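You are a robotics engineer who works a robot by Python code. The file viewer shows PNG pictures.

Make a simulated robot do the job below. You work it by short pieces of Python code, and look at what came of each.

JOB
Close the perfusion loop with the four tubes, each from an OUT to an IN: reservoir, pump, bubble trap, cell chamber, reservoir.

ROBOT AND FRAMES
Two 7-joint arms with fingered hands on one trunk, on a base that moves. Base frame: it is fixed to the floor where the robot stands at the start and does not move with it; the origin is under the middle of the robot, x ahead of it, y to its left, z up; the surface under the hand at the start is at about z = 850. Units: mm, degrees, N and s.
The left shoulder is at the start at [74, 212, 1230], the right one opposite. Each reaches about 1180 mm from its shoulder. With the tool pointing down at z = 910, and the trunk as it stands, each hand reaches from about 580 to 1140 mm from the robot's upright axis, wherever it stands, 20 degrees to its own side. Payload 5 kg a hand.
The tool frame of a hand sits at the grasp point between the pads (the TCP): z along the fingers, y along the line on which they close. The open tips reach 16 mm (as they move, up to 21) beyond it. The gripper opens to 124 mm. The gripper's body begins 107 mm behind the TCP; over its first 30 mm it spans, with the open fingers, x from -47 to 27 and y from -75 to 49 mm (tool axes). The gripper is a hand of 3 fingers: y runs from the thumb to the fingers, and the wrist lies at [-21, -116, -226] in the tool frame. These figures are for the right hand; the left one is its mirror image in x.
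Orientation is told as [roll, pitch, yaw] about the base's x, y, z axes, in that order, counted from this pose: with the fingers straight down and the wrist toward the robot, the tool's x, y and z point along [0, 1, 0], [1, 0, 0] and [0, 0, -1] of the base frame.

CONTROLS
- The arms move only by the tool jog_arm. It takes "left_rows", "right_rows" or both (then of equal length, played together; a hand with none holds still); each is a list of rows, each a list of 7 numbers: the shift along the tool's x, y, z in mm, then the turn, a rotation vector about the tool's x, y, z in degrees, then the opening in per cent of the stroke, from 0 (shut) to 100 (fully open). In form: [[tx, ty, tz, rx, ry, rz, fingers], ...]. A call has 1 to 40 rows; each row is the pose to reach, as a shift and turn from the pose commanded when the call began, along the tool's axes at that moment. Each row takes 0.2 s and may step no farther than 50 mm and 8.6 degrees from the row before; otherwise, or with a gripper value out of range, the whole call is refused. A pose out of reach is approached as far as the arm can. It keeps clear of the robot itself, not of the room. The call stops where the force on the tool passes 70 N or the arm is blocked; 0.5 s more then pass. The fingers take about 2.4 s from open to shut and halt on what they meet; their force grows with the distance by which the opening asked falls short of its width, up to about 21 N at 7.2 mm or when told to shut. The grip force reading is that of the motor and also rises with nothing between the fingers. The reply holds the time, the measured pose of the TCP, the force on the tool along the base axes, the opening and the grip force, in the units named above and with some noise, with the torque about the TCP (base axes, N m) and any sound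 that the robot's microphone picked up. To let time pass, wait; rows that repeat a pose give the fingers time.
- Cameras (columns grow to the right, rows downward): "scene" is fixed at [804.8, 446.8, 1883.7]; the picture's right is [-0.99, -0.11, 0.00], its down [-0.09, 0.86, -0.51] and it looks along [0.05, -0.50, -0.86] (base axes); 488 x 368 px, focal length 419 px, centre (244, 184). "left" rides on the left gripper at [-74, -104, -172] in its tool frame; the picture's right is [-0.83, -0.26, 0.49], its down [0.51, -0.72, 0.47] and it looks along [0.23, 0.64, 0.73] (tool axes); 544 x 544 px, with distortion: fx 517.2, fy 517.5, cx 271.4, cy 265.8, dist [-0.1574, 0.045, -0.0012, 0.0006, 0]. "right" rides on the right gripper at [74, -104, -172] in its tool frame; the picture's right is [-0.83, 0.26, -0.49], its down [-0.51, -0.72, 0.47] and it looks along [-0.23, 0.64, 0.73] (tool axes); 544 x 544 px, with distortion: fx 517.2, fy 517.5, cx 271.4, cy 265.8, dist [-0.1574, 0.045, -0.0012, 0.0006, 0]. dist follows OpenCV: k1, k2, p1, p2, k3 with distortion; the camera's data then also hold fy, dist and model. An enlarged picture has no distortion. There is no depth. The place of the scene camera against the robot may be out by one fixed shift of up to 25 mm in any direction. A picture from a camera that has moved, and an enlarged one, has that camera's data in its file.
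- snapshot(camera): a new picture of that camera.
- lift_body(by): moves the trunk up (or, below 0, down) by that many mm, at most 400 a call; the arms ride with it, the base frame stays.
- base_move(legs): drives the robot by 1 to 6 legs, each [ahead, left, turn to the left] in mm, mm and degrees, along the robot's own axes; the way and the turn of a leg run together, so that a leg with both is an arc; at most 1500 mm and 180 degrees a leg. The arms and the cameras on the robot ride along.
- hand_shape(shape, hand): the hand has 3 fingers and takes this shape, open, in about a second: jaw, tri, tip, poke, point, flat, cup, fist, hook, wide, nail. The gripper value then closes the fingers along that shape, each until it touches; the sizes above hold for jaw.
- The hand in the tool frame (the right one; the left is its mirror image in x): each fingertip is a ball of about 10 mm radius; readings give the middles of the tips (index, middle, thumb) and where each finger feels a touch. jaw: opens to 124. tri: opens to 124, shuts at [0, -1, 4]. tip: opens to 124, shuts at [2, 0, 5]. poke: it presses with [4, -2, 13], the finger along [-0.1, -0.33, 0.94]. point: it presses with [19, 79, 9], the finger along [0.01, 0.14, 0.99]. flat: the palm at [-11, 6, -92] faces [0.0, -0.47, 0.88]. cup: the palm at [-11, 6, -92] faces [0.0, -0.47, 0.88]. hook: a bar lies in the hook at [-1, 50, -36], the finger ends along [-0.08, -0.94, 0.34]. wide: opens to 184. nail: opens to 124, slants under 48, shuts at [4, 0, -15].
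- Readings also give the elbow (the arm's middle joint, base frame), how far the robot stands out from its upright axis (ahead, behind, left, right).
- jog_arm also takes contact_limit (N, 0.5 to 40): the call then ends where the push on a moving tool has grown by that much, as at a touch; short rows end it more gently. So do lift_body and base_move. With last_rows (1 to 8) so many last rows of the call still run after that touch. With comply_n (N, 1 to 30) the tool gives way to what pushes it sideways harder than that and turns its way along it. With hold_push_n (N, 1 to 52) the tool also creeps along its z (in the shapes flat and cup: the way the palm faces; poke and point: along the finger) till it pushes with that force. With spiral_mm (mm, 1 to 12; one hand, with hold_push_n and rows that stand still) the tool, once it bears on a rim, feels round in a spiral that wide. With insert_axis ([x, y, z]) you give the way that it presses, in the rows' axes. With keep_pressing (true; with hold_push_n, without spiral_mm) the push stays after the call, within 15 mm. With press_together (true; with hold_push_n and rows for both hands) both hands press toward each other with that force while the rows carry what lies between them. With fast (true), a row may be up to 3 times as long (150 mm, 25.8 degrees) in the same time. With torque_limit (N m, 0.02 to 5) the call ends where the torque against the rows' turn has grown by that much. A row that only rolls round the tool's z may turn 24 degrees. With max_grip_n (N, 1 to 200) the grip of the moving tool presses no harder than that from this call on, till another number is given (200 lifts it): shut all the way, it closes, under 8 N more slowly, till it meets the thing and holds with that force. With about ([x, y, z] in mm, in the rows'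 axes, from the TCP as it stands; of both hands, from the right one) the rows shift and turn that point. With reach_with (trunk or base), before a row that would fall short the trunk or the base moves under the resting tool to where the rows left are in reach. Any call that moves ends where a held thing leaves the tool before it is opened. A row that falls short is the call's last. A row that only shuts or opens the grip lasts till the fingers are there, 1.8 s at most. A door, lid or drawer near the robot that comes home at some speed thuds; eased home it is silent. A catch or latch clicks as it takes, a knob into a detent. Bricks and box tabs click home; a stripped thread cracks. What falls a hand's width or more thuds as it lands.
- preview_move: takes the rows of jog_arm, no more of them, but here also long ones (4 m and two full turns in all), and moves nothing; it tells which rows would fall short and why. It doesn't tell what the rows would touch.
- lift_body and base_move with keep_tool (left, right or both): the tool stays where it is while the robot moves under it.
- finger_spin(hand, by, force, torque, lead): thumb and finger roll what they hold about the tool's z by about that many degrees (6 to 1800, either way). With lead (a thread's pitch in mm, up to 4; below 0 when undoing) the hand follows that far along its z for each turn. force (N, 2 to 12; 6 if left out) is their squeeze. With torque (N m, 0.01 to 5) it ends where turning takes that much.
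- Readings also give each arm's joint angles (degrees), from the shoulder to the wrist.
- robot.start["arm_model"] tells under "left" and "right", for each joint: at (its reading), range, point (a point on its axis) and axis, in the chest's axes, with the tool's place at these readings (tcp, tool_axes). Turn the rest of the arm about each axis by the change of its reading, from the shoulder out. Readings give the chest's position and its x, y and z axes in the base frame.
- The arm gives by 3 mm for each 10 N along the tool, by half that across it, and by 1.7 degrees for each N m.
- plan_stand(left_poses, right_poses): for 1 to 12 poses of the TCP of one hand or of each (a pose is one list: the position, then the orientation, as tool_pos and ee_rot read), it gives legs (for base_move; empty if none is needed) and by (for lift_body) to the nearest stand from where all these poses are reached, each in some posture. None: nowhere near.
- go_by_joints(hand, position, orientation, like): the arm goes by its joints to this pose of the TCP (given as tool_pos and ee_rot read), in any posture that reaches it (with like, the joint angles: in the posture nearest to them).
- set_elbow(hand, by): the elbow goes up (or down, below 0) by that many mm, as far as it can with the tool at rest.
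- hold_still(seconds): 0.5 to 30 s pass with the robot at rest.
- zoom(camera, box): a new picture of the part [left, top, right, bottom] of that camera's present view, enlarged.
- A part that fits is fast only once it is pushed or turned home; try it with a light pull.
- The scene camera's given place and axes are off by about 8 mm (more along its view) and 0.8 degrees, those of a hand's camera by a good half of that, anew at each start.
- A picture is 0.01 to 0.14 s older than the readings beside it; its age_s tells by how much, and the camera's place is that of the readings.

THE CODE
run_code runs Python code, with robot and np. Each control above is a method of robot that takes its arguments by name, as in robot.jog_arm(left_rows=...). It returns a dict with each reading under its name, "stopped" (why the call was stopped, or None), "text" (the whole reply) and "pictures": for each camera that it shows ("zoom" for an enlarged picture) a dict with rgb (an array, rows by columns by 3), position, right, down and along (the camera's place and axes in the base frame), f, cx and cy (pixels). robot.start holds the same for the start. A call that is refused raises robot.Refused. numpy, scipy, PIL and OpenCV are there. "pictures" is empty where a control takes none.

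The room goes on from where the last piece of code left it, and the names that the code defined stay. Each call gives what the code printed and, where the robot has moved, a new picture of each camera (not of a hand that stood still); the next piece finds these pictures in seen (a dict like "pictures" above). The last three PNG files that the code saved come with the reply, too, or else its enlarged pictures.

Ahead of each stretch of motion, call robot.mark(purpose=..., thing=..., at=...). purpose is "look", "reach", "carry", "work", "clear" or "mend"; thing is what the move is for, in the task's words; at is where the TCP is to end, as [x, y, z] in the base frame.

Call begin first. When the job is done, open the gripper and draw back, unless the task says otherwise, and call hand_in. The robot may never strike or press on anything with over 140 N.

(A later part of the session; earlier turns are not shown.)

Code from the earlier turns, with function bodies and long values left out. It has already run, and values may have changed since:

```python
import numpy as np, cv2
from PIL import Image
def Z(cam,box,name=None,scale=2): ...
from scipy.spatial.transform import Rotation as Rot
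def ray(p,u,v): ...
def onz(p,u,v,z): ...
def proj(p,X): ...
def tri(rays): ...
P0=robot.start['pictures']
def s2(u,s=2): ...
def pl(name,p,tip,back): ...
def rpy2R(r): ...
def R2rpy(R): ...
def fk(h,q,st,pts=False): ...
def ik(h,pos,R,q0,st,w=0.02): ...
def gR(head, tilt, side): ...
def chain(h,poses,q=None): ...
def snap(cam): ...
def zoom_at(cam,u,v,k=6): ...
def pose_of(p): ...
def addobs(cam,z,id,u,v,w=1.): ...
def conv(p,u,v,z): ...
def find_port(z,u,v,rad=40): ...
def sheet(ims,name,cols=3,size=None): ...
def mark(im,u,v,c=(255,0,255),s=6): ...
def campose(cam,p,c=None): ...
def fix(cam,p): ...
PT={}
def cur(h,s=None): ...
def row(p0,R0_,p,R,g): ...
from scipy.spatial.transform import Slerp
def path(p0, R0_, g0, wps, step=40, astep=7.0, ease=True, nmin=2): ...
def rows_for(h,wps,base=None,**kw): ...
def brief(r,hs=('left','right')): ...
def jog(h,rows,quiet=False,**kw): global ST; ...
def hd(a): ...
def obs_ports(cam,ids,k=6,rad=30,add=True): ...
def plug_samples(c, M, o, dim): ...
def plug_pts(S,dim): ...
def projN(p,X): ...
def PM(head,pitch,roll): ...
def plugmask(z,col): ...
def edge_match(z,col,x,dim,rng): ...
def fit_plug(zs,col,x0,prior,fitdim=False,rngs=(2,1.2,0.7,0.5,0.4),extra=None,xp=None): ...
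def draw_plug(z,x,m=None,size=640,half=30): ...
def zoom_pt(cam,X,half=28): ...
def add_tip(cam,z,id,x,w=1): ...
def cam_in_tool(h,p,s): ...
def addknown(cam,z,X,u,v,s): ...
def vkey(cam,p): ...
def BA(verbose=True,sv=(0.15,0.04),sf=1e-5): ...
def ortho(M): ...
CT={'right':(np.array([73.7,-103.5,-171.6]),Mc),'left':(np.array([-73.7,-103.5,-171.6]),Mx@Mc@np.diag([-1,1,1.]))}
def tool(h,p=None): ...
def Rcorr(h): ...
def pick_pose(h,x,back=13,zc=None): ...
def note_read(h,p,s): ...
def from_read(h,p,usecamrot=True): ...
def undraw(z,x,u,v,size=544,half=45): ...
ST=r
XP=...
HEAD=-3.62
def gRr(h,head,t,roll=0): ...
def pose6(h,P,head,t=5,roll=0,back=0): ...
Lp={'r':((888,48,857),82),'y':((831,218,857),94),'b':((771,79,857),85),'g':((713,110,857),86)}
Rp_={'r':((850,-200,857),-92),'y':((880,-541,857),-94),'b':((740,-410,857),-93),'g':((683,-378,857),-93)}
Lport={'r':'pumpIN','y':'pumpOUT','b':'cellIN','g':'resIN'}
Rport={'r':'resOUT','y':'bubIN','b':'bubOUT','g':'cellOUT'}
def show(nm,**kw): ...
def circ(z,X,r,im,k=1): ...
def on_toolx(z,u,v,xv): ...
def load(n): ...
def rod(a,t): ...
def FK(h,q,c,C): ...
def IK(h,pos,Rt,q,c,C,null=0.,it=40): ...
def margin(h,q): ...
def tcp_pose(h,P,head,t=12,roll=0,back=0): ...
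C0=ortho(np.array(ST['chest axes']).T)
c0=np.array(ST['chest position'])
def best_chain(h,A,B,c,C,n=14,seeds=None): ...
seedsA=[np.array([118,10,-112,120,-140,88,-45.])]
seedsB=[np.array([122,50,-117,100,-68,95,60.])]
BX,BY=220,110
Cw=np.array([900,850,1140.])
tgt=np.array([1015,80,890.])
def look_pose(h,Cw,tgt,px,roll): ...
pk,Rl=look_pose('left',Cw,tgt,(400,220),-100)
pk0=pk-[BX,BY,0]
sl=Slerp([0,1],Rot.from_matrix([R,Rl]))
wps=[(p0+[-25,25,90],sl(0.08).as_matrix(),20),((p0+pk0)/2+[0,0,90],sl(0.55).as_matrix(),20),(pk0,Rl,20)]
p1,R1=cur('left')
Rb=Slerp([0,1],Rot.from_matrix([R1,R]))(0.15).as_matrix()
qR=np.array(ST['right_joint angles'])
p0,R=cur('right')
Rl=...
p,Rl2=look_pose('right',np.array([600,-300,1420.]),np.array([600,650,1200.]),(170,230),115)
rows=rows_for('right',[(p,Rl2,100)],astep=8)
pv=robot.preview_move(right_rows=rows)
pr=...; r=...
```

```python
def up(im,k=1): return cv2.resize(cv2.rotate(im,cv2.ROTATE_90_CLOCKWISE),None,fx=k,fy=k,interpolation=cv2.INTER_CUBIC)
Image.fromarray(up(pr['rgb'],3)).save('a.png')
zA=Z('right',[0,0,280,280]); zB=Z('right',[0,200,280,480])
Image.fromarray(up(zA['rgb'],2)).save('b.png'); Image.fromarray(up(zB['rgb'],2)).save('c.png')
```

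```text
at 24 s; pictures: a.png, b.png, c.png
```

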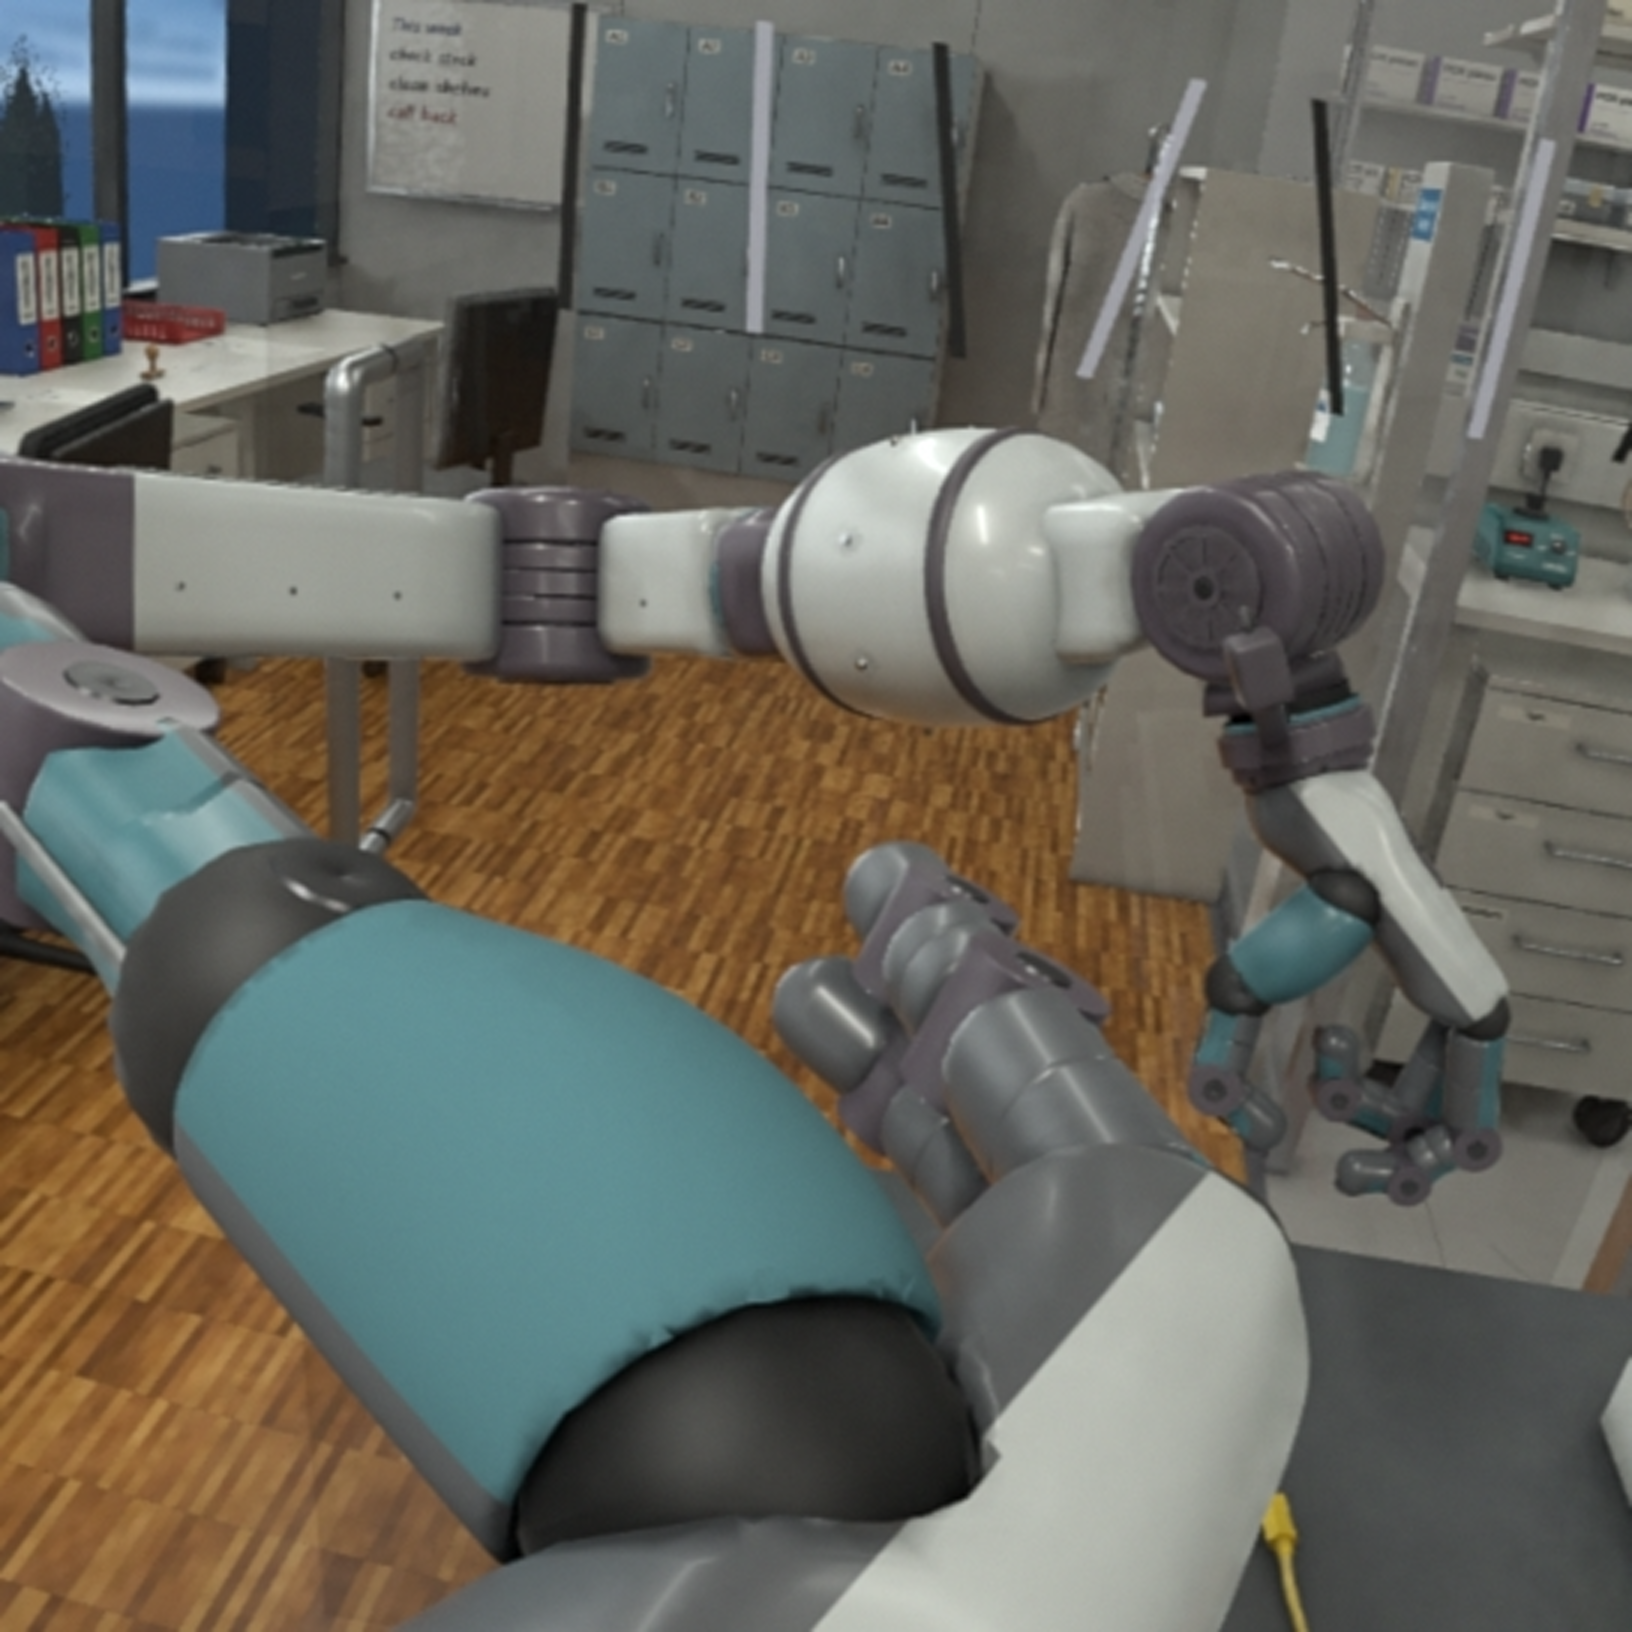

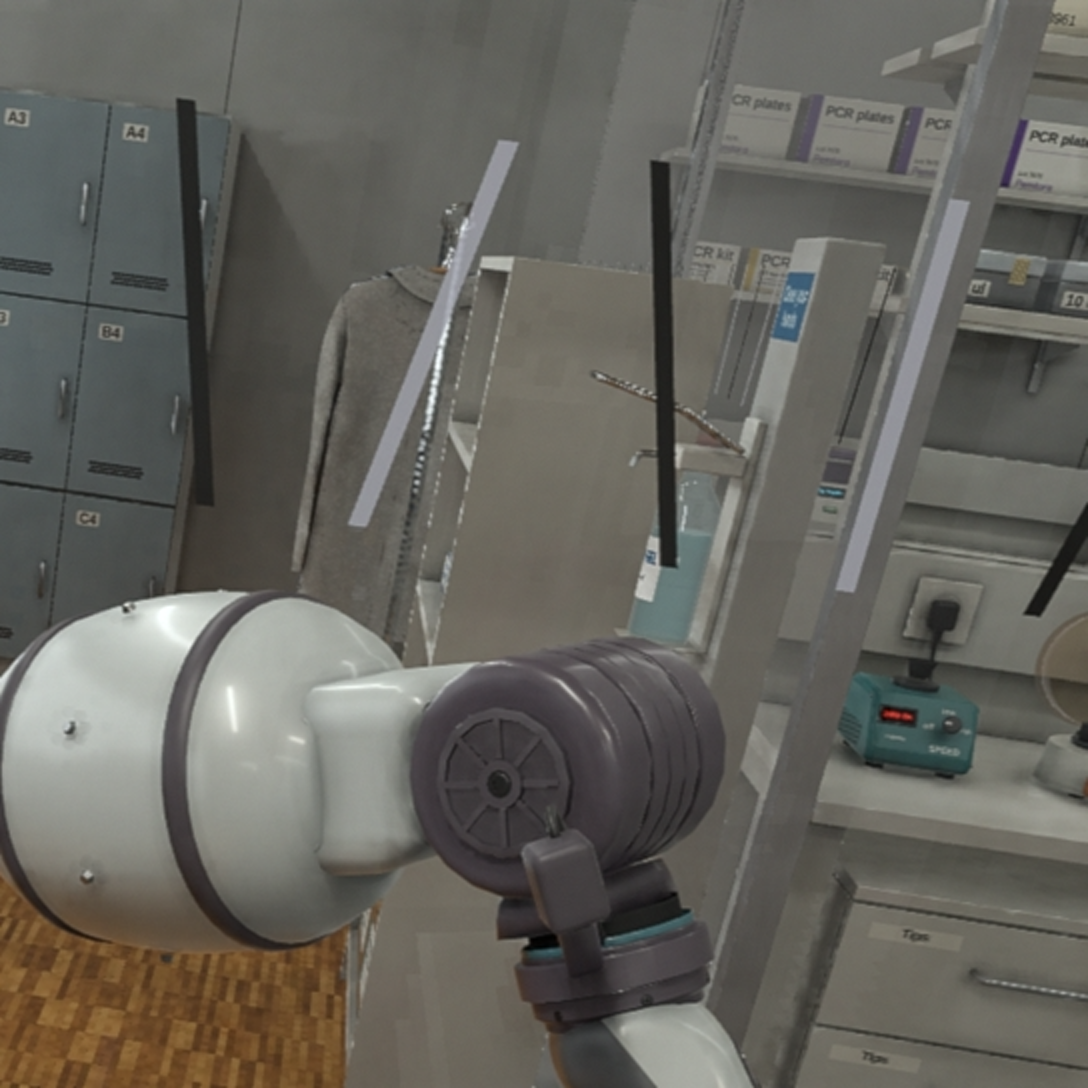

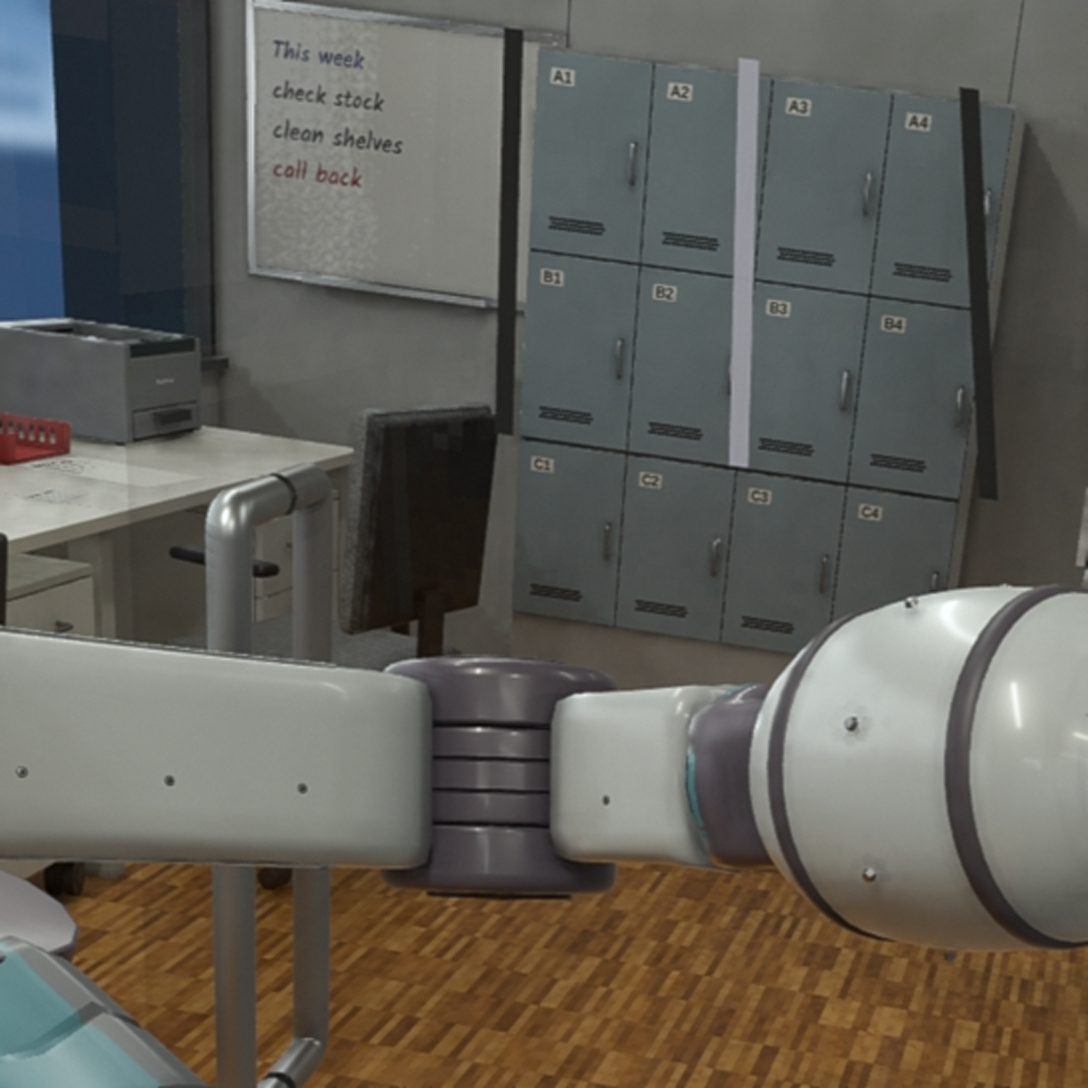

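```python
Lf=fix('left',P0['left']); Sf=fix('scene',P0['scene'])
for nm,s_ in (('lilac1',(28,195)),('lilac2',(73,102)),('black',(47,157))):
    print(nm,tri([ray(Sf,*s_),ray(Lf,41,85)]))
for nm,s_ in (('lilac1 low',(28,195)),('lilac2 low',(73,102)),('lilac2 top',(37,6)),('black low',(47,157)),('black top',(3,58))):
    o,d=ray(Sf,*s_); n=hd(HEAD); 
    print(nm,[o+d*((np.array([xx,430,0])-o)@n)/(d@n) for xx in (1180,1200,1230)])
Rf=fix('right',pr)
def unrot(X,Y,k=3): return (Y+.5)/k-.5, 543-((X+.5)/k-.5)
tops=[(580,5),(765,22),(940,45),(1198,82),(1319,100),(1546,142)]; lows=[(566,308),(755,331),(957,357),(1084,377),(1337,414),(1475,437)]
for a,b in zip(tops,lows):
    o,d=ray(Rf,*unrot(*a)); o,e=ray(Rf,*unrot(*b))
    print([(o+d*(yy-o[1])/d[1],o+e*(yy-o[1])/e[1]) for yy in (700,850)])
for nm,a in (('near bar top',(340,385)),('near bar low',(345,850)),('far bar top',(408,365)),('far bar low',(403,810)),('door edge?',(120,400))):
    o,d=ray(Rf,*unrot(*a)); print(nm,[o+d*(yy-o[1])/d[1] for yy in (650,700,800,900)])
```

```text
lilac1 (array([1035.6,  295.5, 1420.3]), [np.float64(83.85005550565404), np.float64(83.85005550565411)])
lilac2 (array([ 951.1,  245. , 1486.1]), [np.float64(117.53374589547641), np.float64(117.53374589547616)])
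black (array([ 999.3,  272.5, 1447.9]), [np.float64(98.29445220366316), np.float64(98.29445220366343)])
lilac1 low [array([1164. ,  176.7, 1334.2]), array([1183.1,  162.6, 1304.6]), array([1211.7,  141.5, 1260.3])]
lilac2 low [array([1152.4,   -6.4, 1335.9]), array([1170.9,  -30.3, 1306.4]), array([1198.6,  -66. , 1262.3])]
lilac2 top [array([1150.7,  -33.7, 1505.6]), array([1169.1,  -59. , 1485.2]), array([1196.7,  -96.9, 1454.7])]
black low [array([1159.5,  106.7, 1333.4]), array([1178.4,   88.8, 1303.8]), array([1206.7,   62.1, 1259.4])]
black top [array([1157.2,   69.9, 1506.3]), array([1176. ,   50.2, 1485.9]), array([1204.1,   20.5, 1455.4])]
[(array([ 344.8,  700. , 1481.8]), array([ 349.2,  700. , 1297.4])), (array([ 306.8,  850. , 1490.6]), array([ 311.8,  850. , 1278.6]))]
[(array([ 459. ,  700. , 1482.7]), array([ 472.5,  700. , 1297.1])), (array([ 438. ,  850. , 1491.5]), array([ 453.5,  850. , 1278.2]))]
[(array([ 565.2,  700. , 1481.3]), array([ 601.7,  700. , 1297.4])), (array([ 560.1,  850. , 1490. ]), array([ 602. ,  850. , 1278.6]))]
[(array([ 720.9,  700. , 1480.7]), array([ 682.8,  700. , 1296.2])), (array([ 739. ,  850. , 1489.3]), array([ 695.3,  850. , 1277.2]))]
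[(array([ 794.3,  700. , 1481.4]), array([ 845.2,  700. , 1297.4])), (array([ 823.4,  850. , 1490. ]), array([ 882. ,  850. , 1278.5]))]
[(array([ 935.3,  700. , 1480. ]), array([ 935.9,  700. , 1297.3])), (array([ 985.6,  850. , 1488.5]), array([ 986.2,  850. , 1278.4]))]
near bar top [array([ 217.3,  650. , 1240.6]), array([ 197.3,  700. , 1231. ]), array([ 157.2,  800. , 1211.8]), array([ 117.1,  900. , 1192.6])]
near bar low [array([220. , 650. , 911.2]), array([200.1, 700. , 884.3]), array([160.3, 800. , 830.6]), array([120.5, 900. , 776.9])]
far bar top [array([ 262.3,  650. , 1257.9]), array([ 244.6,  700. , 1249.3]), array([ 209.2,  800. , 1231.9]), array([ 173.8,  900. , 1214.5])]
far bar low [array([263.5, 650. , 949.7]), array([245.9, 700. , 924.8]), array([210.6, 800. , 875.1]), array([175.4, 900. , 825.4])]
door edge? [array([  63.2,  650. , 1215.6]), array([  35.1,  700. , 1204.7]), array([ -21.1,  800. , 1182.9]), array([ -77.4,  900. , 1161.1])]
at 24 s; pictures: none, as the robot has not moved
```

```python
TT=18
Rp_['y']=((890,-470,857),-94); Lp['b']=((800,-30,857),90); Rp_['g']=((730,-230,857),-93)
for bx,by in [(230,-175),(230,-250),(280,-175),(280,-250),(180,-250),(320,-200)]:
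    c=c0+[bx,by,0]; print('stand',bx,by)
    for col in 'rybg':
        for pk_,po,sd_ in [(Lp,Lport,seedsB),(Rp_,Rport,seedsA)]:
            out=[];bb=None
            for roll in (0,-15):
                b=best_chain('left',tcp_pose('left',*pk_[col],TT),tcp_pose('left',PT[po[col]],HEAD,TT,roll,16),c,C0,1,sd_)
                out+=[round(b[0][0]),np.round(b[0][2]).astype(int)] if b else ['none']
                bb=b or bb
            print(col,po[col],np.round(bb[0][1]).astype(int) if bb else '',*out,'elb y',(round(bb[0][3][1]),round(bb[0][4][1])) if bb else '')
```

```text
stand 230 -175
r pumpIN [ 125   28 -123   88  -67   99   49] 15 [ 126   58 -118  101 -129   83  -35] 16 [ 124   63 -112   99 -118   74  -42] elb y (237, 445)
r resOUT [ 111   40 -107  125 -148   62  -73] 15 [ 123   32 -114  104 -118   98  -13] 16 [ 116   40 -102  106 -119   92  -17] elb y (318, 319)
y pumpOUT [ 125   49 -123   94  -71  100   50] 14 [ 127   51 -119  104 -126   87  -28] 15 [ 124   57 -113  103 -118   78  -33] elb y (377, 421)
y bubIN [ 114    6 -107   99 -140   63  -67] 15 [ 123   -7 -115   77 -101  100   -4] 21 [ 119    2 -106   85 -106   94   -1] elb y (51, 17)
b cellIN [ 123   29 -118   99  -61   94   69] 17 [ 130   14 -123   97 -104   92   -4] 20 [ 127   23 -117  101 -106   84   -4] elb y (236, 192)
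b bubOUT [ 117    9 -113  122 -146   76  -48] 6 [ 120  -17 -114   65 -101  102   -7] 15 [ 118   -8 -106   75 -104   95   -2] elb y (74, -62)
g resIN [ 124   48 -121  116  -72   96   67] 15 [ 129   38 -122  105 -119   91  -16] 17 [ 126   46 -115  106 -115   82  -20] elb y (370, 356)
g cellOUT [ 110   36 -112  138 -156   75  -61] 6 [ 126    7 -118   91 -104   98   -3] 6 [ 120   17 -107   96 -109   93   -4] elb y (287, 140)
stand 230 -250
r pumpIN [ 126   35 -124   89  -71  100   44] 15 [ 124   63 -116   97 -131   79  -43] 15 [ 122   67 -110   94 -118   71  -50] elb y (212, 388)
r resOUT [ 108   51 -104  127 -148   58  -80] 15 [ 120   41 -110  106 -125   99  -20] 16 [ 112   48  -98  107 -122   91  -24] elb y (308, 295)
y pumpOUT [ 126   54 -124   91  -75  102   43] 12 [ 125   58 -117  102 -129   84  -35] 13 [ 122   63 -111  100 -119   75  -41] elb y (331, 372)
y bubIN [ 115   15 -108  106 -142   62  -67] 16 [ 125    1 -117   87 -102   99   -2] 22 [ 120   11 -107   93 -108   93   -1] elb y (49, 14)
b cellIN [ 124   36 -120  101  -65   95   65] 16 [ 130   22 -124  102 -109   92   -6] 19 [ 127   32 -117  105 -110   84   -8] elb y (217, 184)
b bubOUT [ 116   19 -114  129 -150   76  -51] 14 [ 124   -8 -116   77  -99  100   -3] 14 [ 120    1 -107   85 -105   93    0] elb y (82, -64)
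g resIN [ 125   56 -122  116  -77   99   59] 13 [ 128   46 -121  106 -124   90  -22] 15 [ 124   53 -113  106 -118   80  -27] elb y (341, 325)
g cellOUT [ 102   50 -105  141 -157   71  -72] 3 [ 125   16 -117   98 -109   98   -5] 3 [ 118   26 -104  102 -114   94   -7] elb y (302, 138)
stand 280 -175
r pumpIN [ 125   32 -122   97  -68   97   54] 15 [ 126   62 -119  109 -131   86  -33] 17 [ 124   68 -113  107 -121   76  -39] elb y (264, 466)
r resOUT [ 109   41 -107  131 -152   67  -69] 12 [ 125   33 -117  111 -117   99   -7] 12 [ 117   43 -104  113 -119   93  -12] elb y (324, 336)
y pumpOUT [ 125   54 -122  103  -73  100   55] 13 [ 127   55 -120  112 -128   90  -24] 15 [ 124   62 -113  111 -120   80  -30] elb y (404, 443)
y bubIN [ 115    5 -109  105 -142   67  -61] 15 [ 126   -7 -117   85  -97  100    3] 21 [ 121    2 -108   92 -104   94    5] elb y (47, 20)
b cellIN [ 122   31 -117  106  -63   92   75] 18 [ 132   14 -124  105 -103   93    2] 20 [ 129   24 -118  109 -107   85    1] elb y (257, 202)
b bubOUT [ 118    5 -115  126 -147   81  -42] 7 [ 123  -16 -115   74  -96  102    0] 16 [ 120   -7 -108   82 -102   95    5] elb y (47, -58)
g resIN [ 122   51 -120  123  -74   96   71] 15 [ 130   40 -124  113 -119   93  -11] 17 [ 126   49 -116  114 -117   84  -16] elb y (389, 376)
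g cellOUT [ 111   33 -116  143 -159   80  -54] 1 [ 128    7 -120   99 -101   97    4] 1 [ 122   17 -110  104 -108   93    3] elb y (270, 145)
stand 280 -250
r pumpIN [ 126   39 -124   98  -72   99   49] 14 [ 125   69 -116  105 -133   82  -41] 16 [ 123   73 -110  102 -120   73  -48] elb y (240, 407)
r resOUT [ 105   53 -103  134 -152   62  -78] 10 [ 121   43 -113  114 -124  100  -14] 10 [ 112   52  -98  115 -123   93  -20] elb y (319, 314)
y pumpOUT [ 126   60 -123  100  -77  102   47] 12 [ 126   63 -118  110 -131   87  -32] 13 [ 123   68 -111  108 -121   77  -39] elb y (358, 392)
y bubIN [ 115   14 -110  113 -144   66  -62] 17 [ 128    1 -118   94  -99   98    4] 20 [ 122   11 -109  100 -106   93    5] elb y (46, 18)
b cellIN [ 123   39 -119  109  -66   94   70] 17 [ 132   23 -125  110 -109   94    0] 19 [ 128   33 -118  113 -111   85   -3] elb y (240, 197)
b bubOUT [ 117   15 -117  134 -151   80  -44] 10 [ 126   -8 -117   85  -96   99    4] 10 [ 122    1 -109   92 -102   93    6] elb y (54, -62)
g resIN [ 124   60 -121  123  -79   99   64] 13 [ 128   50 -122  114 -125   92  -18] 15 [ 125   57 -114  113 -120   82  -24] elb y (360, 346)
g cellOUT  none none elb y 
stand 180 -250
r pumpIN [ 125   31 -125   79  -70  101   38] 14 [ 123   58 -115   89 -128   77  -45] 14 [ 121   61 -110   85 -115   69  -53] elb y (180, 364)
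r resOUT [ 111   48 -105  120 -144   53  -83] 18 [ 118   38 -108   98 -125   96  -25] 20 [ 113   45  -97   98 -121   89  -28] elb y (294, 272)
y pumpOUT [ 125   49 -124   82  -73  102   39] 13 [ 124   53 -117   94 -127   82  -38] 13 [ 122   58 -110   91 -117   73  -44] elb y (300, 348)
y bubIN [ 114   14 -107  100 -139   58  -73] 16 [ 122    0 -114   78 -106   99   -9] 22 [ 118    9 -105   85 -110   93   -8] elb y (46, 4)
b cellIN [ 124   32 -121   92  -63   97   59] 16 [ 129   21 -122   94 -110   91  -12] 18 [ 126   29 -116   97 -109   82  -14] elb y (191, 166)
b bubOUT [ 115   21 -112  124 -148   71  -57] 14 [ 121   -9 -114   68 -103  100  -11] 16 [ 118    0 -105   76 -107   93   -7] elb y (99, -74)
g resIN [ 126   52 -123  108  -75   99   55] 14 [ 126   43 -120   97 -122   87  -26] 15 [ 124   49 -113   97 -116   78  -31] elb y (318, 301)
g cellOUT [ 105   49 -104  135 -153   65  -75] 9 [ 123   15 -114   90 -112   98  -11] 9 [ 116   24 -102   94 -115   93  -13] elb y (298, 123)
stand 320 -200
r pumpIN [ 125   37 -122  104  -70   97   57] 14 [ 126   69 -118  114 -134   87  -34] 17 [ 124   74 -112  111 -123   77  -41] elb y (276, 461)
r resOUT [ 106   45 -107  137 -155   70  -70] 7 [ 126   37 -119  118 -118  100   -4] 7 [ 116   48 -104  120 -120   94  -11] elb y (327, 342)
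y pumpOUT [ 125   60 -122  108  -75  101   56] 12 [ 127   61 -120  117 -131   91  -25] 14 [ 124   68 -113  116 -123   81  -31] elb y (409, 442)
y bubIN [ 115    7 -110  112 -144   70  -56] 16 [ 128   -5 -118   94  -95   99    9] 20 [ 123    5 -110  100 -103   94   11] elb y (38, 17)
b cellIN [ 121   36 -117  113  -65   91   78] 18 [ 133   17 -125  112 -104   94    7] 21 [ 129   28 -119  116 -108   86    5] elb y (266, 206)
b bubOUT [ 119    5 -118  132 -148   84  -37] 9 [ 126  -14 -116   83  -93  101    7] 12 [ 122   -5 -109   91 -100   94   11] elb y (18, -61)
g resIN [ 121   57 -120  129  -77   97   73] 14 [ 130   45 -124  119 -122   95  -10] 15 [ 126   55 -116  120 -119   85  -15] elb y (394, 382)
g cellOUT  none none elb y
at 24 s; pictures: none, as the robot has not moved
```

```python
BX,BY=210,-230
pinR=XP[:3]-16*hd(XP[3])
tR_,RR_=tcp_pose('left',pinR,XP[3],TT)
for hz in (170,230):
    A=(tR_+[-BX-20,-BY,hz],RR_)
    q=seedsB[0].copy()
    for _ in range(4): q,e,P=IK('left',*A,q,c0,C0,null=20)
    print(A[0],R2rpy(A[1]),np.round(q),e,'elbow',P[3],'wrist',P[5])
    q0=np.array(ST['left_joint angles']); 
    for s in np.linspace(0,1,9):
        p,Rr,P,_=FK('left',q0+(q-q0)*s,c0,C0); print('  ',p,'elbow',P[3],'wrist',P[5],'cam',p+Rr@CT['left'][0])
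qR=np.array(ST['right_joint angles']); p0,R=cur('right')
Cw=np.array([800,-860,1140.]); tgt=np.array([990,-200,890.])
for roll in range(30,181,25):
    p,Rl=look_pose('right',Cw,tgt,(140,220),roll); p=p-[BX,BY,0]
    q=qR.copy(); mm=99; worst=0
    for pp,RR,_ in path(p0,R,0,[(p,Rl,0)],step=80,astep=14):
        q,e,P=IK('right',pp,RR,q,c0,C0,null=5); mm=min(mm,margin('right',q)); worst=max(worst,e)
    print(roll,p+[BX,BY,0],R2rpy(Rl),'turn',round(np.degrees(Rot.from_matrix(Rl@R.T).magnitude())),'m',round(mm),'e',round(worst),np.round(q).astype(int),'elbow',P[3]+[BX,BY,0],'wrist',P[5]+[BX,BY,0])
```

```text
[ 657.9  276.  1014.9] [-18.   -0.  169.6] [ 143.   34. -128.   93.  -58.  106.   43.] 0.024416846500722324 elbow [ 457.7  451.2 1386. ] wrist [ 755.4  166.5 1222.8]
   [ 788.5  237.3 1039.4] elbow [ 382.7  567.4 1147. ] wrist [ 733.9  327.4 1271. ] cam [ 725.6  221.5 1242.8]
   [ 892.5  196.4 1077.8] elbow [ 403.5  552.8 1168.4] wrist [ 742.1  283.3 1263.7] cam [ 743.1  178.8 1229.4]
   [ 946.   131.6 1144.3] elbow [ 421.7  538.  1193. ] wrist [ 747.   243.8 1256.1] cam [ 744.6  142.1 1214.4]
   [ 934.6   43.9 1196.1] elbow [ 436.8  523.2 1220.3] wrist [ 749.5  210.4 1248.1] cam [ 734.3  117.6 1191.1]
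   [ 868.1  -36.8 1194.7] elbow [ 448.7  508.4 1250.1] wrist [ 750.6  184.2 1240. ] cam [ 721.5  114.5 1160.1]
   [ 777.7  -66.4 1132.8] elbow [ 456.8  493.7 1282. ] wrist [ 751.1  166.2 1232.4] cam [ 716.2  138.1 1132. ]
   [ 701.1  -13.6 1044.4] elbow [ 461.2  479.3 1315.6] wrist [ 751.9  157.1 1226.2] cam [ 723.9  183.6 1123.2]
   [662.1 116.  988.6] elbow [ 461.5  465.1 1350.4] wrist [ 753.3  157.1 1222.5] cam [ 742.4  235.6 1146.2]
   [ 657.9  276.  1014.9] elbow [ 457.7  451.2 1386. ] wrist [ 755.4  166.5 1222.8] cam [ 762.7  274.  1200.9]
[ 657.9  276.  1074.9] [-18.   -0.  169.6] [ 149.   33. -130.   93.  -55.  109.   42.] 0.030950170846373574 elbow [ 442.7  446.5 1424.7] wrist [ 755.4  166.5 1282.8]
   [ 788.5  237.3 1039.4] elbow [ 382.7  567.4 1147. ] wrist [ 733.9  327.4 1271. ] cam [ 725.6  221.5 1242.8]
   [ 893.7  193.2 1086.8] elbow [ 404.8  552.3 1172.3] wrist [ 742.   282.2 1270.6] cam [ 742.7  177.6 1237. ]
   [ 946.3  125.9 1163. ] elbow [ 423.5  536.9 1201.4] wrist [ 746.9  241.9 1270.2] cam [ 743.8  139.9 1229.2]
   [ 932.3   37.1 1223.5] elbow [ 438.4  521.4 1233.7] wrist [ 749.3  207.8 1269.4] cam [ 733.7  114.9 1212.7]
   [ 863.4  -43.2 1228.7] elbow [ 449.   506.  1268.8] wrist [ 750.4  181.3 1268.6] cam [ 722.   111.7 1188.3]
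   [ 773.4  -70.8 1171.5] elbow [ 455.   490.8 1306. ] wrist [ 751.1  163.4 1268.3] cam [ 718.4  135.4 1167.1]
   [ 700.2  -15.6 1087.9] elbow [ 456.   475.8 1344.8] wrist [ 752.1  154.8 1269.6] cam [ 727.5  181.3 1165.8]
   [ 664.2  115.9 1039.2] elbow [ 452.   461.  1384.6] wrist [ 753.6  155.8 1274. ] cam [ 745.5  234.1 1197.3]
   [ 657.9  276.  1074.9] elbow [ 442.7  446.5 1424.7] wrist [ 755.4  166.5 1282.8] cam [ 762.7  274.  1260.9]
30 [ 897.3 -717.1 1014.7] [ 32.2 -24.4  46.1] turn 79 m 0 e 374 [ -66  105  107   72  -23   79 -172] elbow [ 441.7 -895.7 1229.9] wrist [ 870.8 -957.4 1321.1]
55 [ 865.8 -714.1  998.7] [ 52.3 -10.7  31.2] turn 55 m 0 e 264 [ -66  103   93   74  -18   75 -172] elbow [ 427.4 -900.4 1222.1] wrist [ 866.7 -957.4 1212.8]
80 [ 831.6 -705.1  996.5] [68.1  6.7 22. ] turn 32 m 0 e 146 [ -66  100   81   80  -15   71 -172] elbow [ 397.  -908.8 1216.8] wrist [ 827.6 -949.8 1120.6]
105 [ 801.1 -691.7 1008.6] [82.4 25.8 17.4] turn 18 m 0 e 26 [ -61   95   69   87  -14   68 -172] elbow [ 357.4 -916.8 1218.7] wrist [ 773.1 -937.8 1066.9]
130 [ 780.  -676.5 1032.7] [98.4 45.5 18.3] turn 29 m 20 e 0 [ -24   90   34   95  -17   66 -149] elbow [ 314.7 -921.5 1216.9] wrist [ 735.2 -923.  1077.3]
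155 [ 772.2 -662.3 1064.2] [125.   63.6  31.7] turn 51 m 21 e 0 [ -18   82   36  101  -25   67 -115] elbow [ 270.6 -919.7 1177.6] wrist [ 707.  -905.2 1102.7]
180 [ 779.3 -651.8 1097.3] [-173.4   71.9   80.8] turn 75 m 22 e 0 [-15  78  40 106 -29  68 -82] elbow [ 251.9 -916.  1156.7] wrist [ 693.7 -887.9 1138.4]
at 24 s; pictures: none, as the robot has not moved
```

```python
A=(tR_+[-BX-20,-BY,150],RR_)
qT,e,P=IK('left',*A,np.array([134,34,-122,93,-60,102,46.]),c0,C0); print(qT,e,P[3],P[5])
q0=np.array(ST['left_joint angles'])
qm=q0+(qT-q0)*0.5; qm[5]=18
pm,Rm,P,_=FK('left',qm,c0,C0); print(qm,pm,R2rpy(Rm),Rm@CT['left'][1][:,2])
robot.mark(purpose='reach',thing='red tube, left plug',at=pm.tolist())
try:
    r=robot.go_by_joints(hand='left',position=pm.tolist(),orientation=R2rpy(Rm).tolist(),like=qm.tolist()); ST=r; brief(r,('left',))
    pl_=snap('left'); Image.fromarray(cv2.resize(pl_['rgb'],None,fx=2,fy=2,interpolation=cv2.INTER_CUBIC)).save('a.png'); print(pose_of(pl_))
except robot.Refused as e: print('refused',e)
```

```text
[ 138.4   35.3 -123.5   93.3  -61.8  107.6   45.2] 0.008733396438162776 [ 462.2  462.2 1354.2] [ 755.4  166.5 1202.8]
[119.   43.5 -91.2  94.4   8.1  18.   41.6] [ 853.9  -35.4 1193.4] [  56.9  -38.3 -110.8] [ 0.5 -0.9  0.2]
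t 27.6 stopped: None
left [853.6, -33.9, 1194.1] [57.2, -38.3, -110.7] F [0.4, 0.6, -0.1] T [-0.01, 0.02, -0.01] gap 24.8 gf 0.1
   tips [[-4.4, 22.0, -15.2], [12.6, -3.5, -57.1], [-3.2, -23.5, -15.4]] q [118.3, 43.6, -90.7, 94.6, 7.8, 17.7, 41.6] elbow [444.1, 514.4, 1235.2]
  > stops so far: 1
{'position': array([ 717.8,  125.5, 1153. ]), 'right': array([-0.2, -0.4, -0.9]), 'down': array([ 0.9,  0.4, -0.3]), 'along': array([ 0.5, -0.8,  0.2])}
at 28 s; pictures: scene, left, a.png
```

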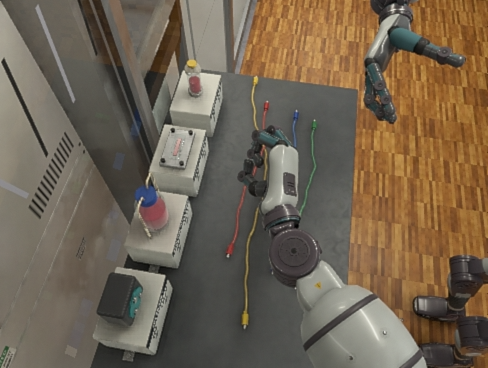

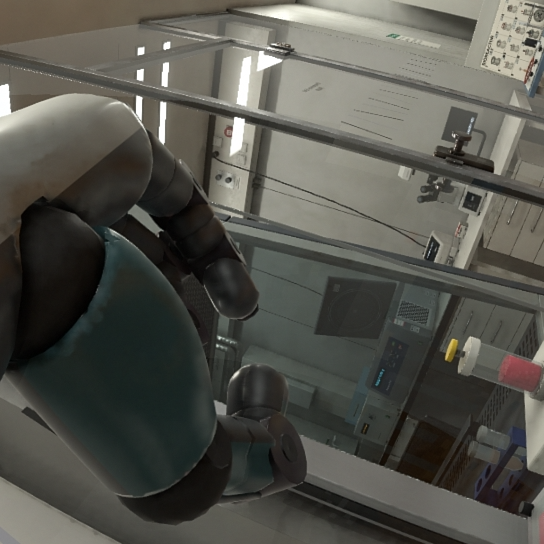

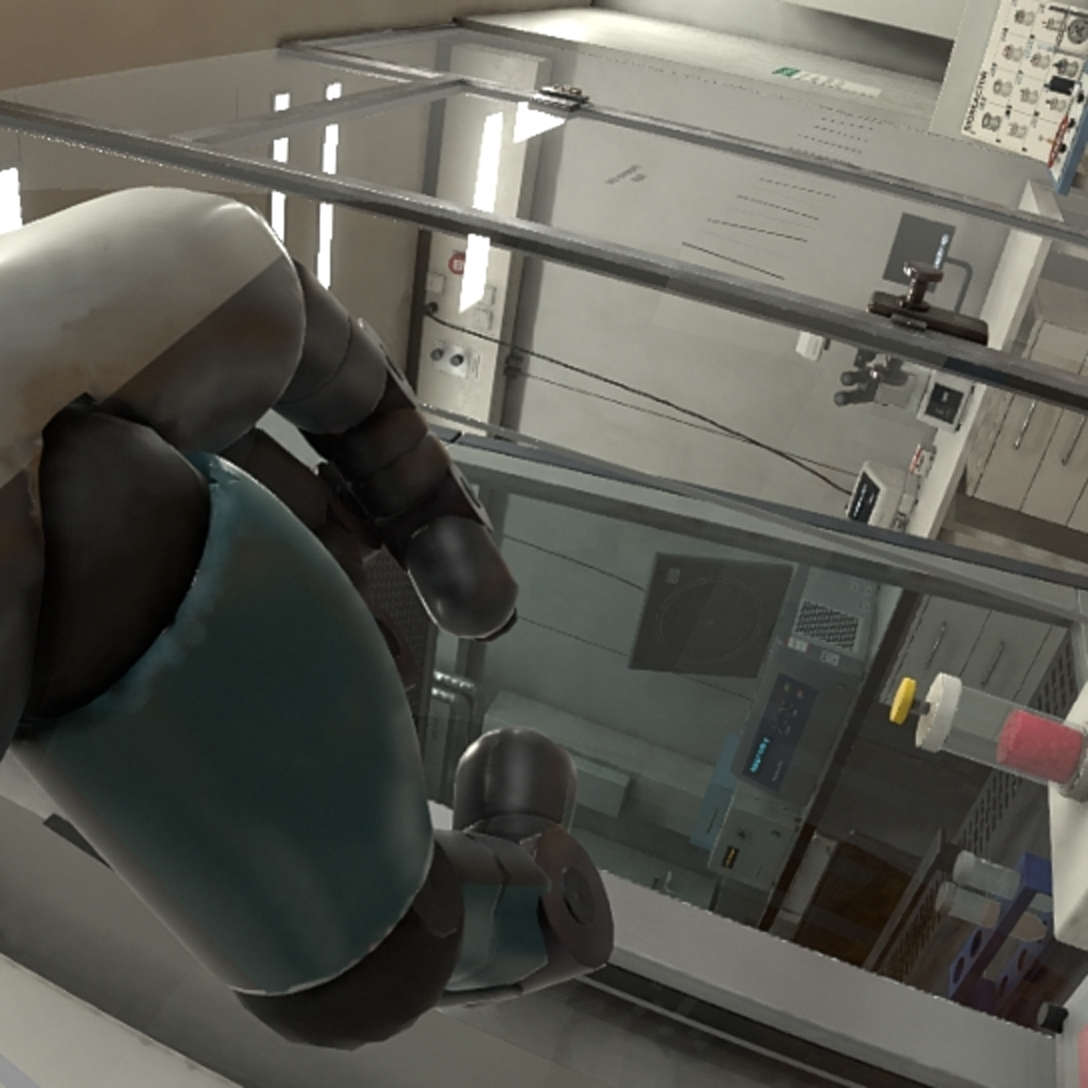

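```python
pO,RO=look_pose('right',Cw,tgt,(140,220),140); pO0=pO-[BX,BY,0]
rows=rows_for('right',[(pO0,RO,100)],step=45)
pv=robot.preview_move(right_rows=rows); print(pv['text'])
assert pv['text'].startswith('every row')
robot.mark(purpose='clear',thing='right hand, out of the left hand\'s way',at=pO0.tolist())
r=jog('right',rows); print(r['stands out'])
assert r['stopped'] is None
robot.mark(purpose='reach',thing='red tube, left plug',at=A[0].tolist())
try:
    r=robot.go_by_joints(hand='left',position=A[0].tolist(),orientation=R2rpy(A[1]).tolist(),like=qT.tolist()); ST=r; brief(r,('left',)); print(r['stands out'],r['chest position'])
except robot.Refused as e: print('refused',e)
```

```text
every row is in reach
right fingertips at the last pose, as now bent (base frame): [[614.0, -421.0, 992.0], [594.0, -420.0, 976.0], [527.0, -454.0, 1100.0]]
t 30.4 stopped: None
right [568.0, -441.3, 1041.4] [107.3, 53.1, 21.8] F [-0.1, -0.4, 1.8] T [0.04, 0.0, -0.01] gap 123.8 gf 0.0
   tips [[9.4, 70.5, 3.5], [-16.2, 71.5, 5.8], [0.1, -72.3, 2.2]] q [-18.2, 87.2, 29.7, 96.6, -19.1, 66.8, -137.0] elbow [91.5, -688.9, 1205.5]
  > right joints allow a turn about the tool's z of: [90.0, -90.0]
  > stops so far: 1
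[874.0, 261.0, 597.0, 799.0]
t 33.5 stopped: None
left [658.9, 276.6, 995.5] [-17.8, -0.1, 169.6] F [1.0, 0.4, 0.2] T [-0.04, -0.01, -0.04] gap 24.8 gf 0.0
   tips [[-4.4, 22.0, -15.2], [12.6, -3.5, -57.1], [-3.2, -23.5, -15.4]] q [138.1, 35.3, -123.5, 93.3, -61.6, 107.4, 45.1] elbow [462.0, 465.5, 1355.7]
  > stops so far: 1
[823.0, 261.0, 560.0, 799.0] [55.7, -0.2, 1241.6]
at 34 s; pictures: scene, right, left
```

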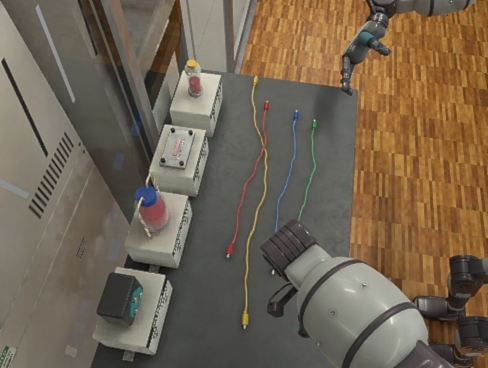

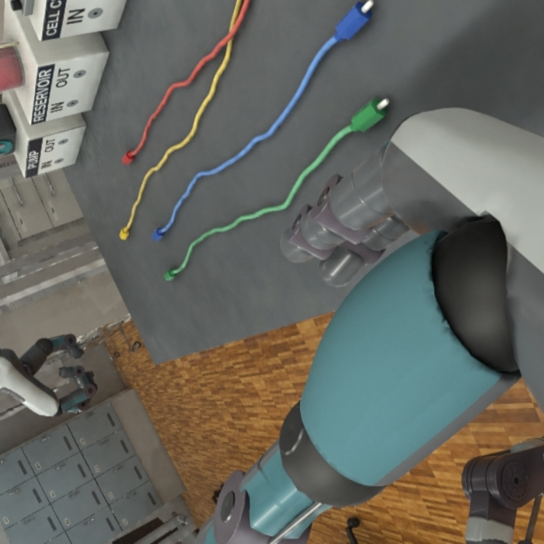

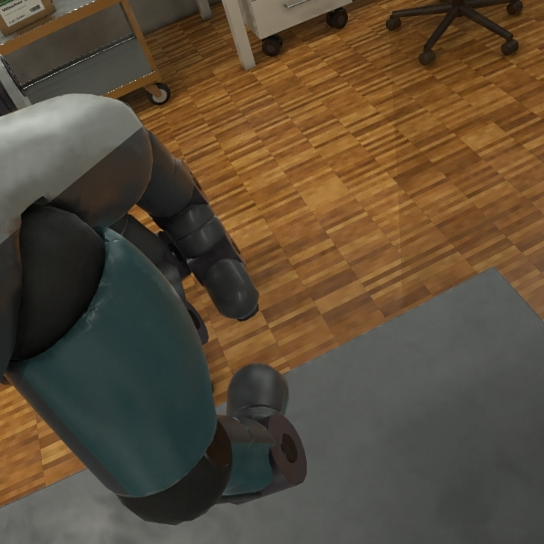

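```python
ims=obs_ports('right',['cellIN','resOUT','resIN','pumpOUT','pumpIN'])
note_read('right',snap('right'),ST)
for k,h0 in (('bR',-93),('gR',-93)):
    z=zoom_pt('right',PT['tip_'+k]-19*hd(h0))
    x,sd,ms,rm=fit_plug([fix('right',z)],k[0],np.r_[PT['tip_'+k]-9*hd(h0),h0,0,0],[4,4,0.5,3,1,1],rngs=(4,3,2,1.2,0.7,0.5,0.4)); print(k,np.round(x[:6],2).tolist(),rm)
    ims.append(draw_plug(fix('right',z),x,ms[0],544)); 
    if rm<0.9: add_tip('right',z,'tip_'+k,x)
sheet(ims,'a.png',4)
robot.mark(purpose='reach',thing='red tube, left plug',at=(A[0]+[BX,BY,0]).tolist())
r=robot.base_move(legs=[[BX,BY,0]]); ST=r; brief(r); print(r['robot x, y, heading'],r['chest position'],r['chest axes'],r['stands out'])
```

```text
cellIN off mm 6.46 -1.02 area mm2 14.9
resOUT off mm 6.7 -1.32 area mm2 10.8
resIN off mm 6.97 -1.33 area mm2 9.5
pumpOUT off mm 7.33 -1.37 area mm2 8.1
pumpIN off mm 7.7 -1.49 area mm2 7.9
bR [737.87, -429.81, 856.3, -93.83, 0.98, -1.06] 0.6147580447864951
gR [682.8, -393.4, 850.61, -93.26, -0.29, 1.82] 1.4769173411257908
t 36.7 stopped: None
left [861.7, 43.9, 994.4] [-17.8, -0.1, 169.3] F [0.2, 0.4, 0.2] T [-0.03, -0.02, -0.01] gap 24.8 gf 0.1
   tips [[-4.4, 22.0, -15.2], [12.6, -3.5, -57.1], [-3.2, -23.5, -15.4]] q [138.1, 35.2, -123.5, 93.3, -61.6, 107.4, 45.2] elbow [670.5, 232.4, 1356.7]
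right [769.3, -672.4, 1041.2] [106.9, 52.9, 21.2] F [0.7, 0.1, -0.2] T [0.01, -0.01, -0.01] gap 123.8 gf 0.1
   tips [[9.4, 70.5, 3.5], [-16.2, 71.5, 5.8], [0.1, -72.3, 2.2]] q [-18.2, 87.1, 29.8, 96.7, -19.3, 66.7, -137.0] elbow [290.0, -917.5, 1203.1]
  > stops so far: 1
[201.6, -229.7, -0.2] [259.1, -228.3, 1241.1] [[0.8849, -0.005, -0.4657], [0.0055, 1.0, -0.0001], [0.4657, -0.0025, 0.8849]] [822.0, 261.0, 560.0, 799.0]
at 37 s; pictures: scene, right, left
```

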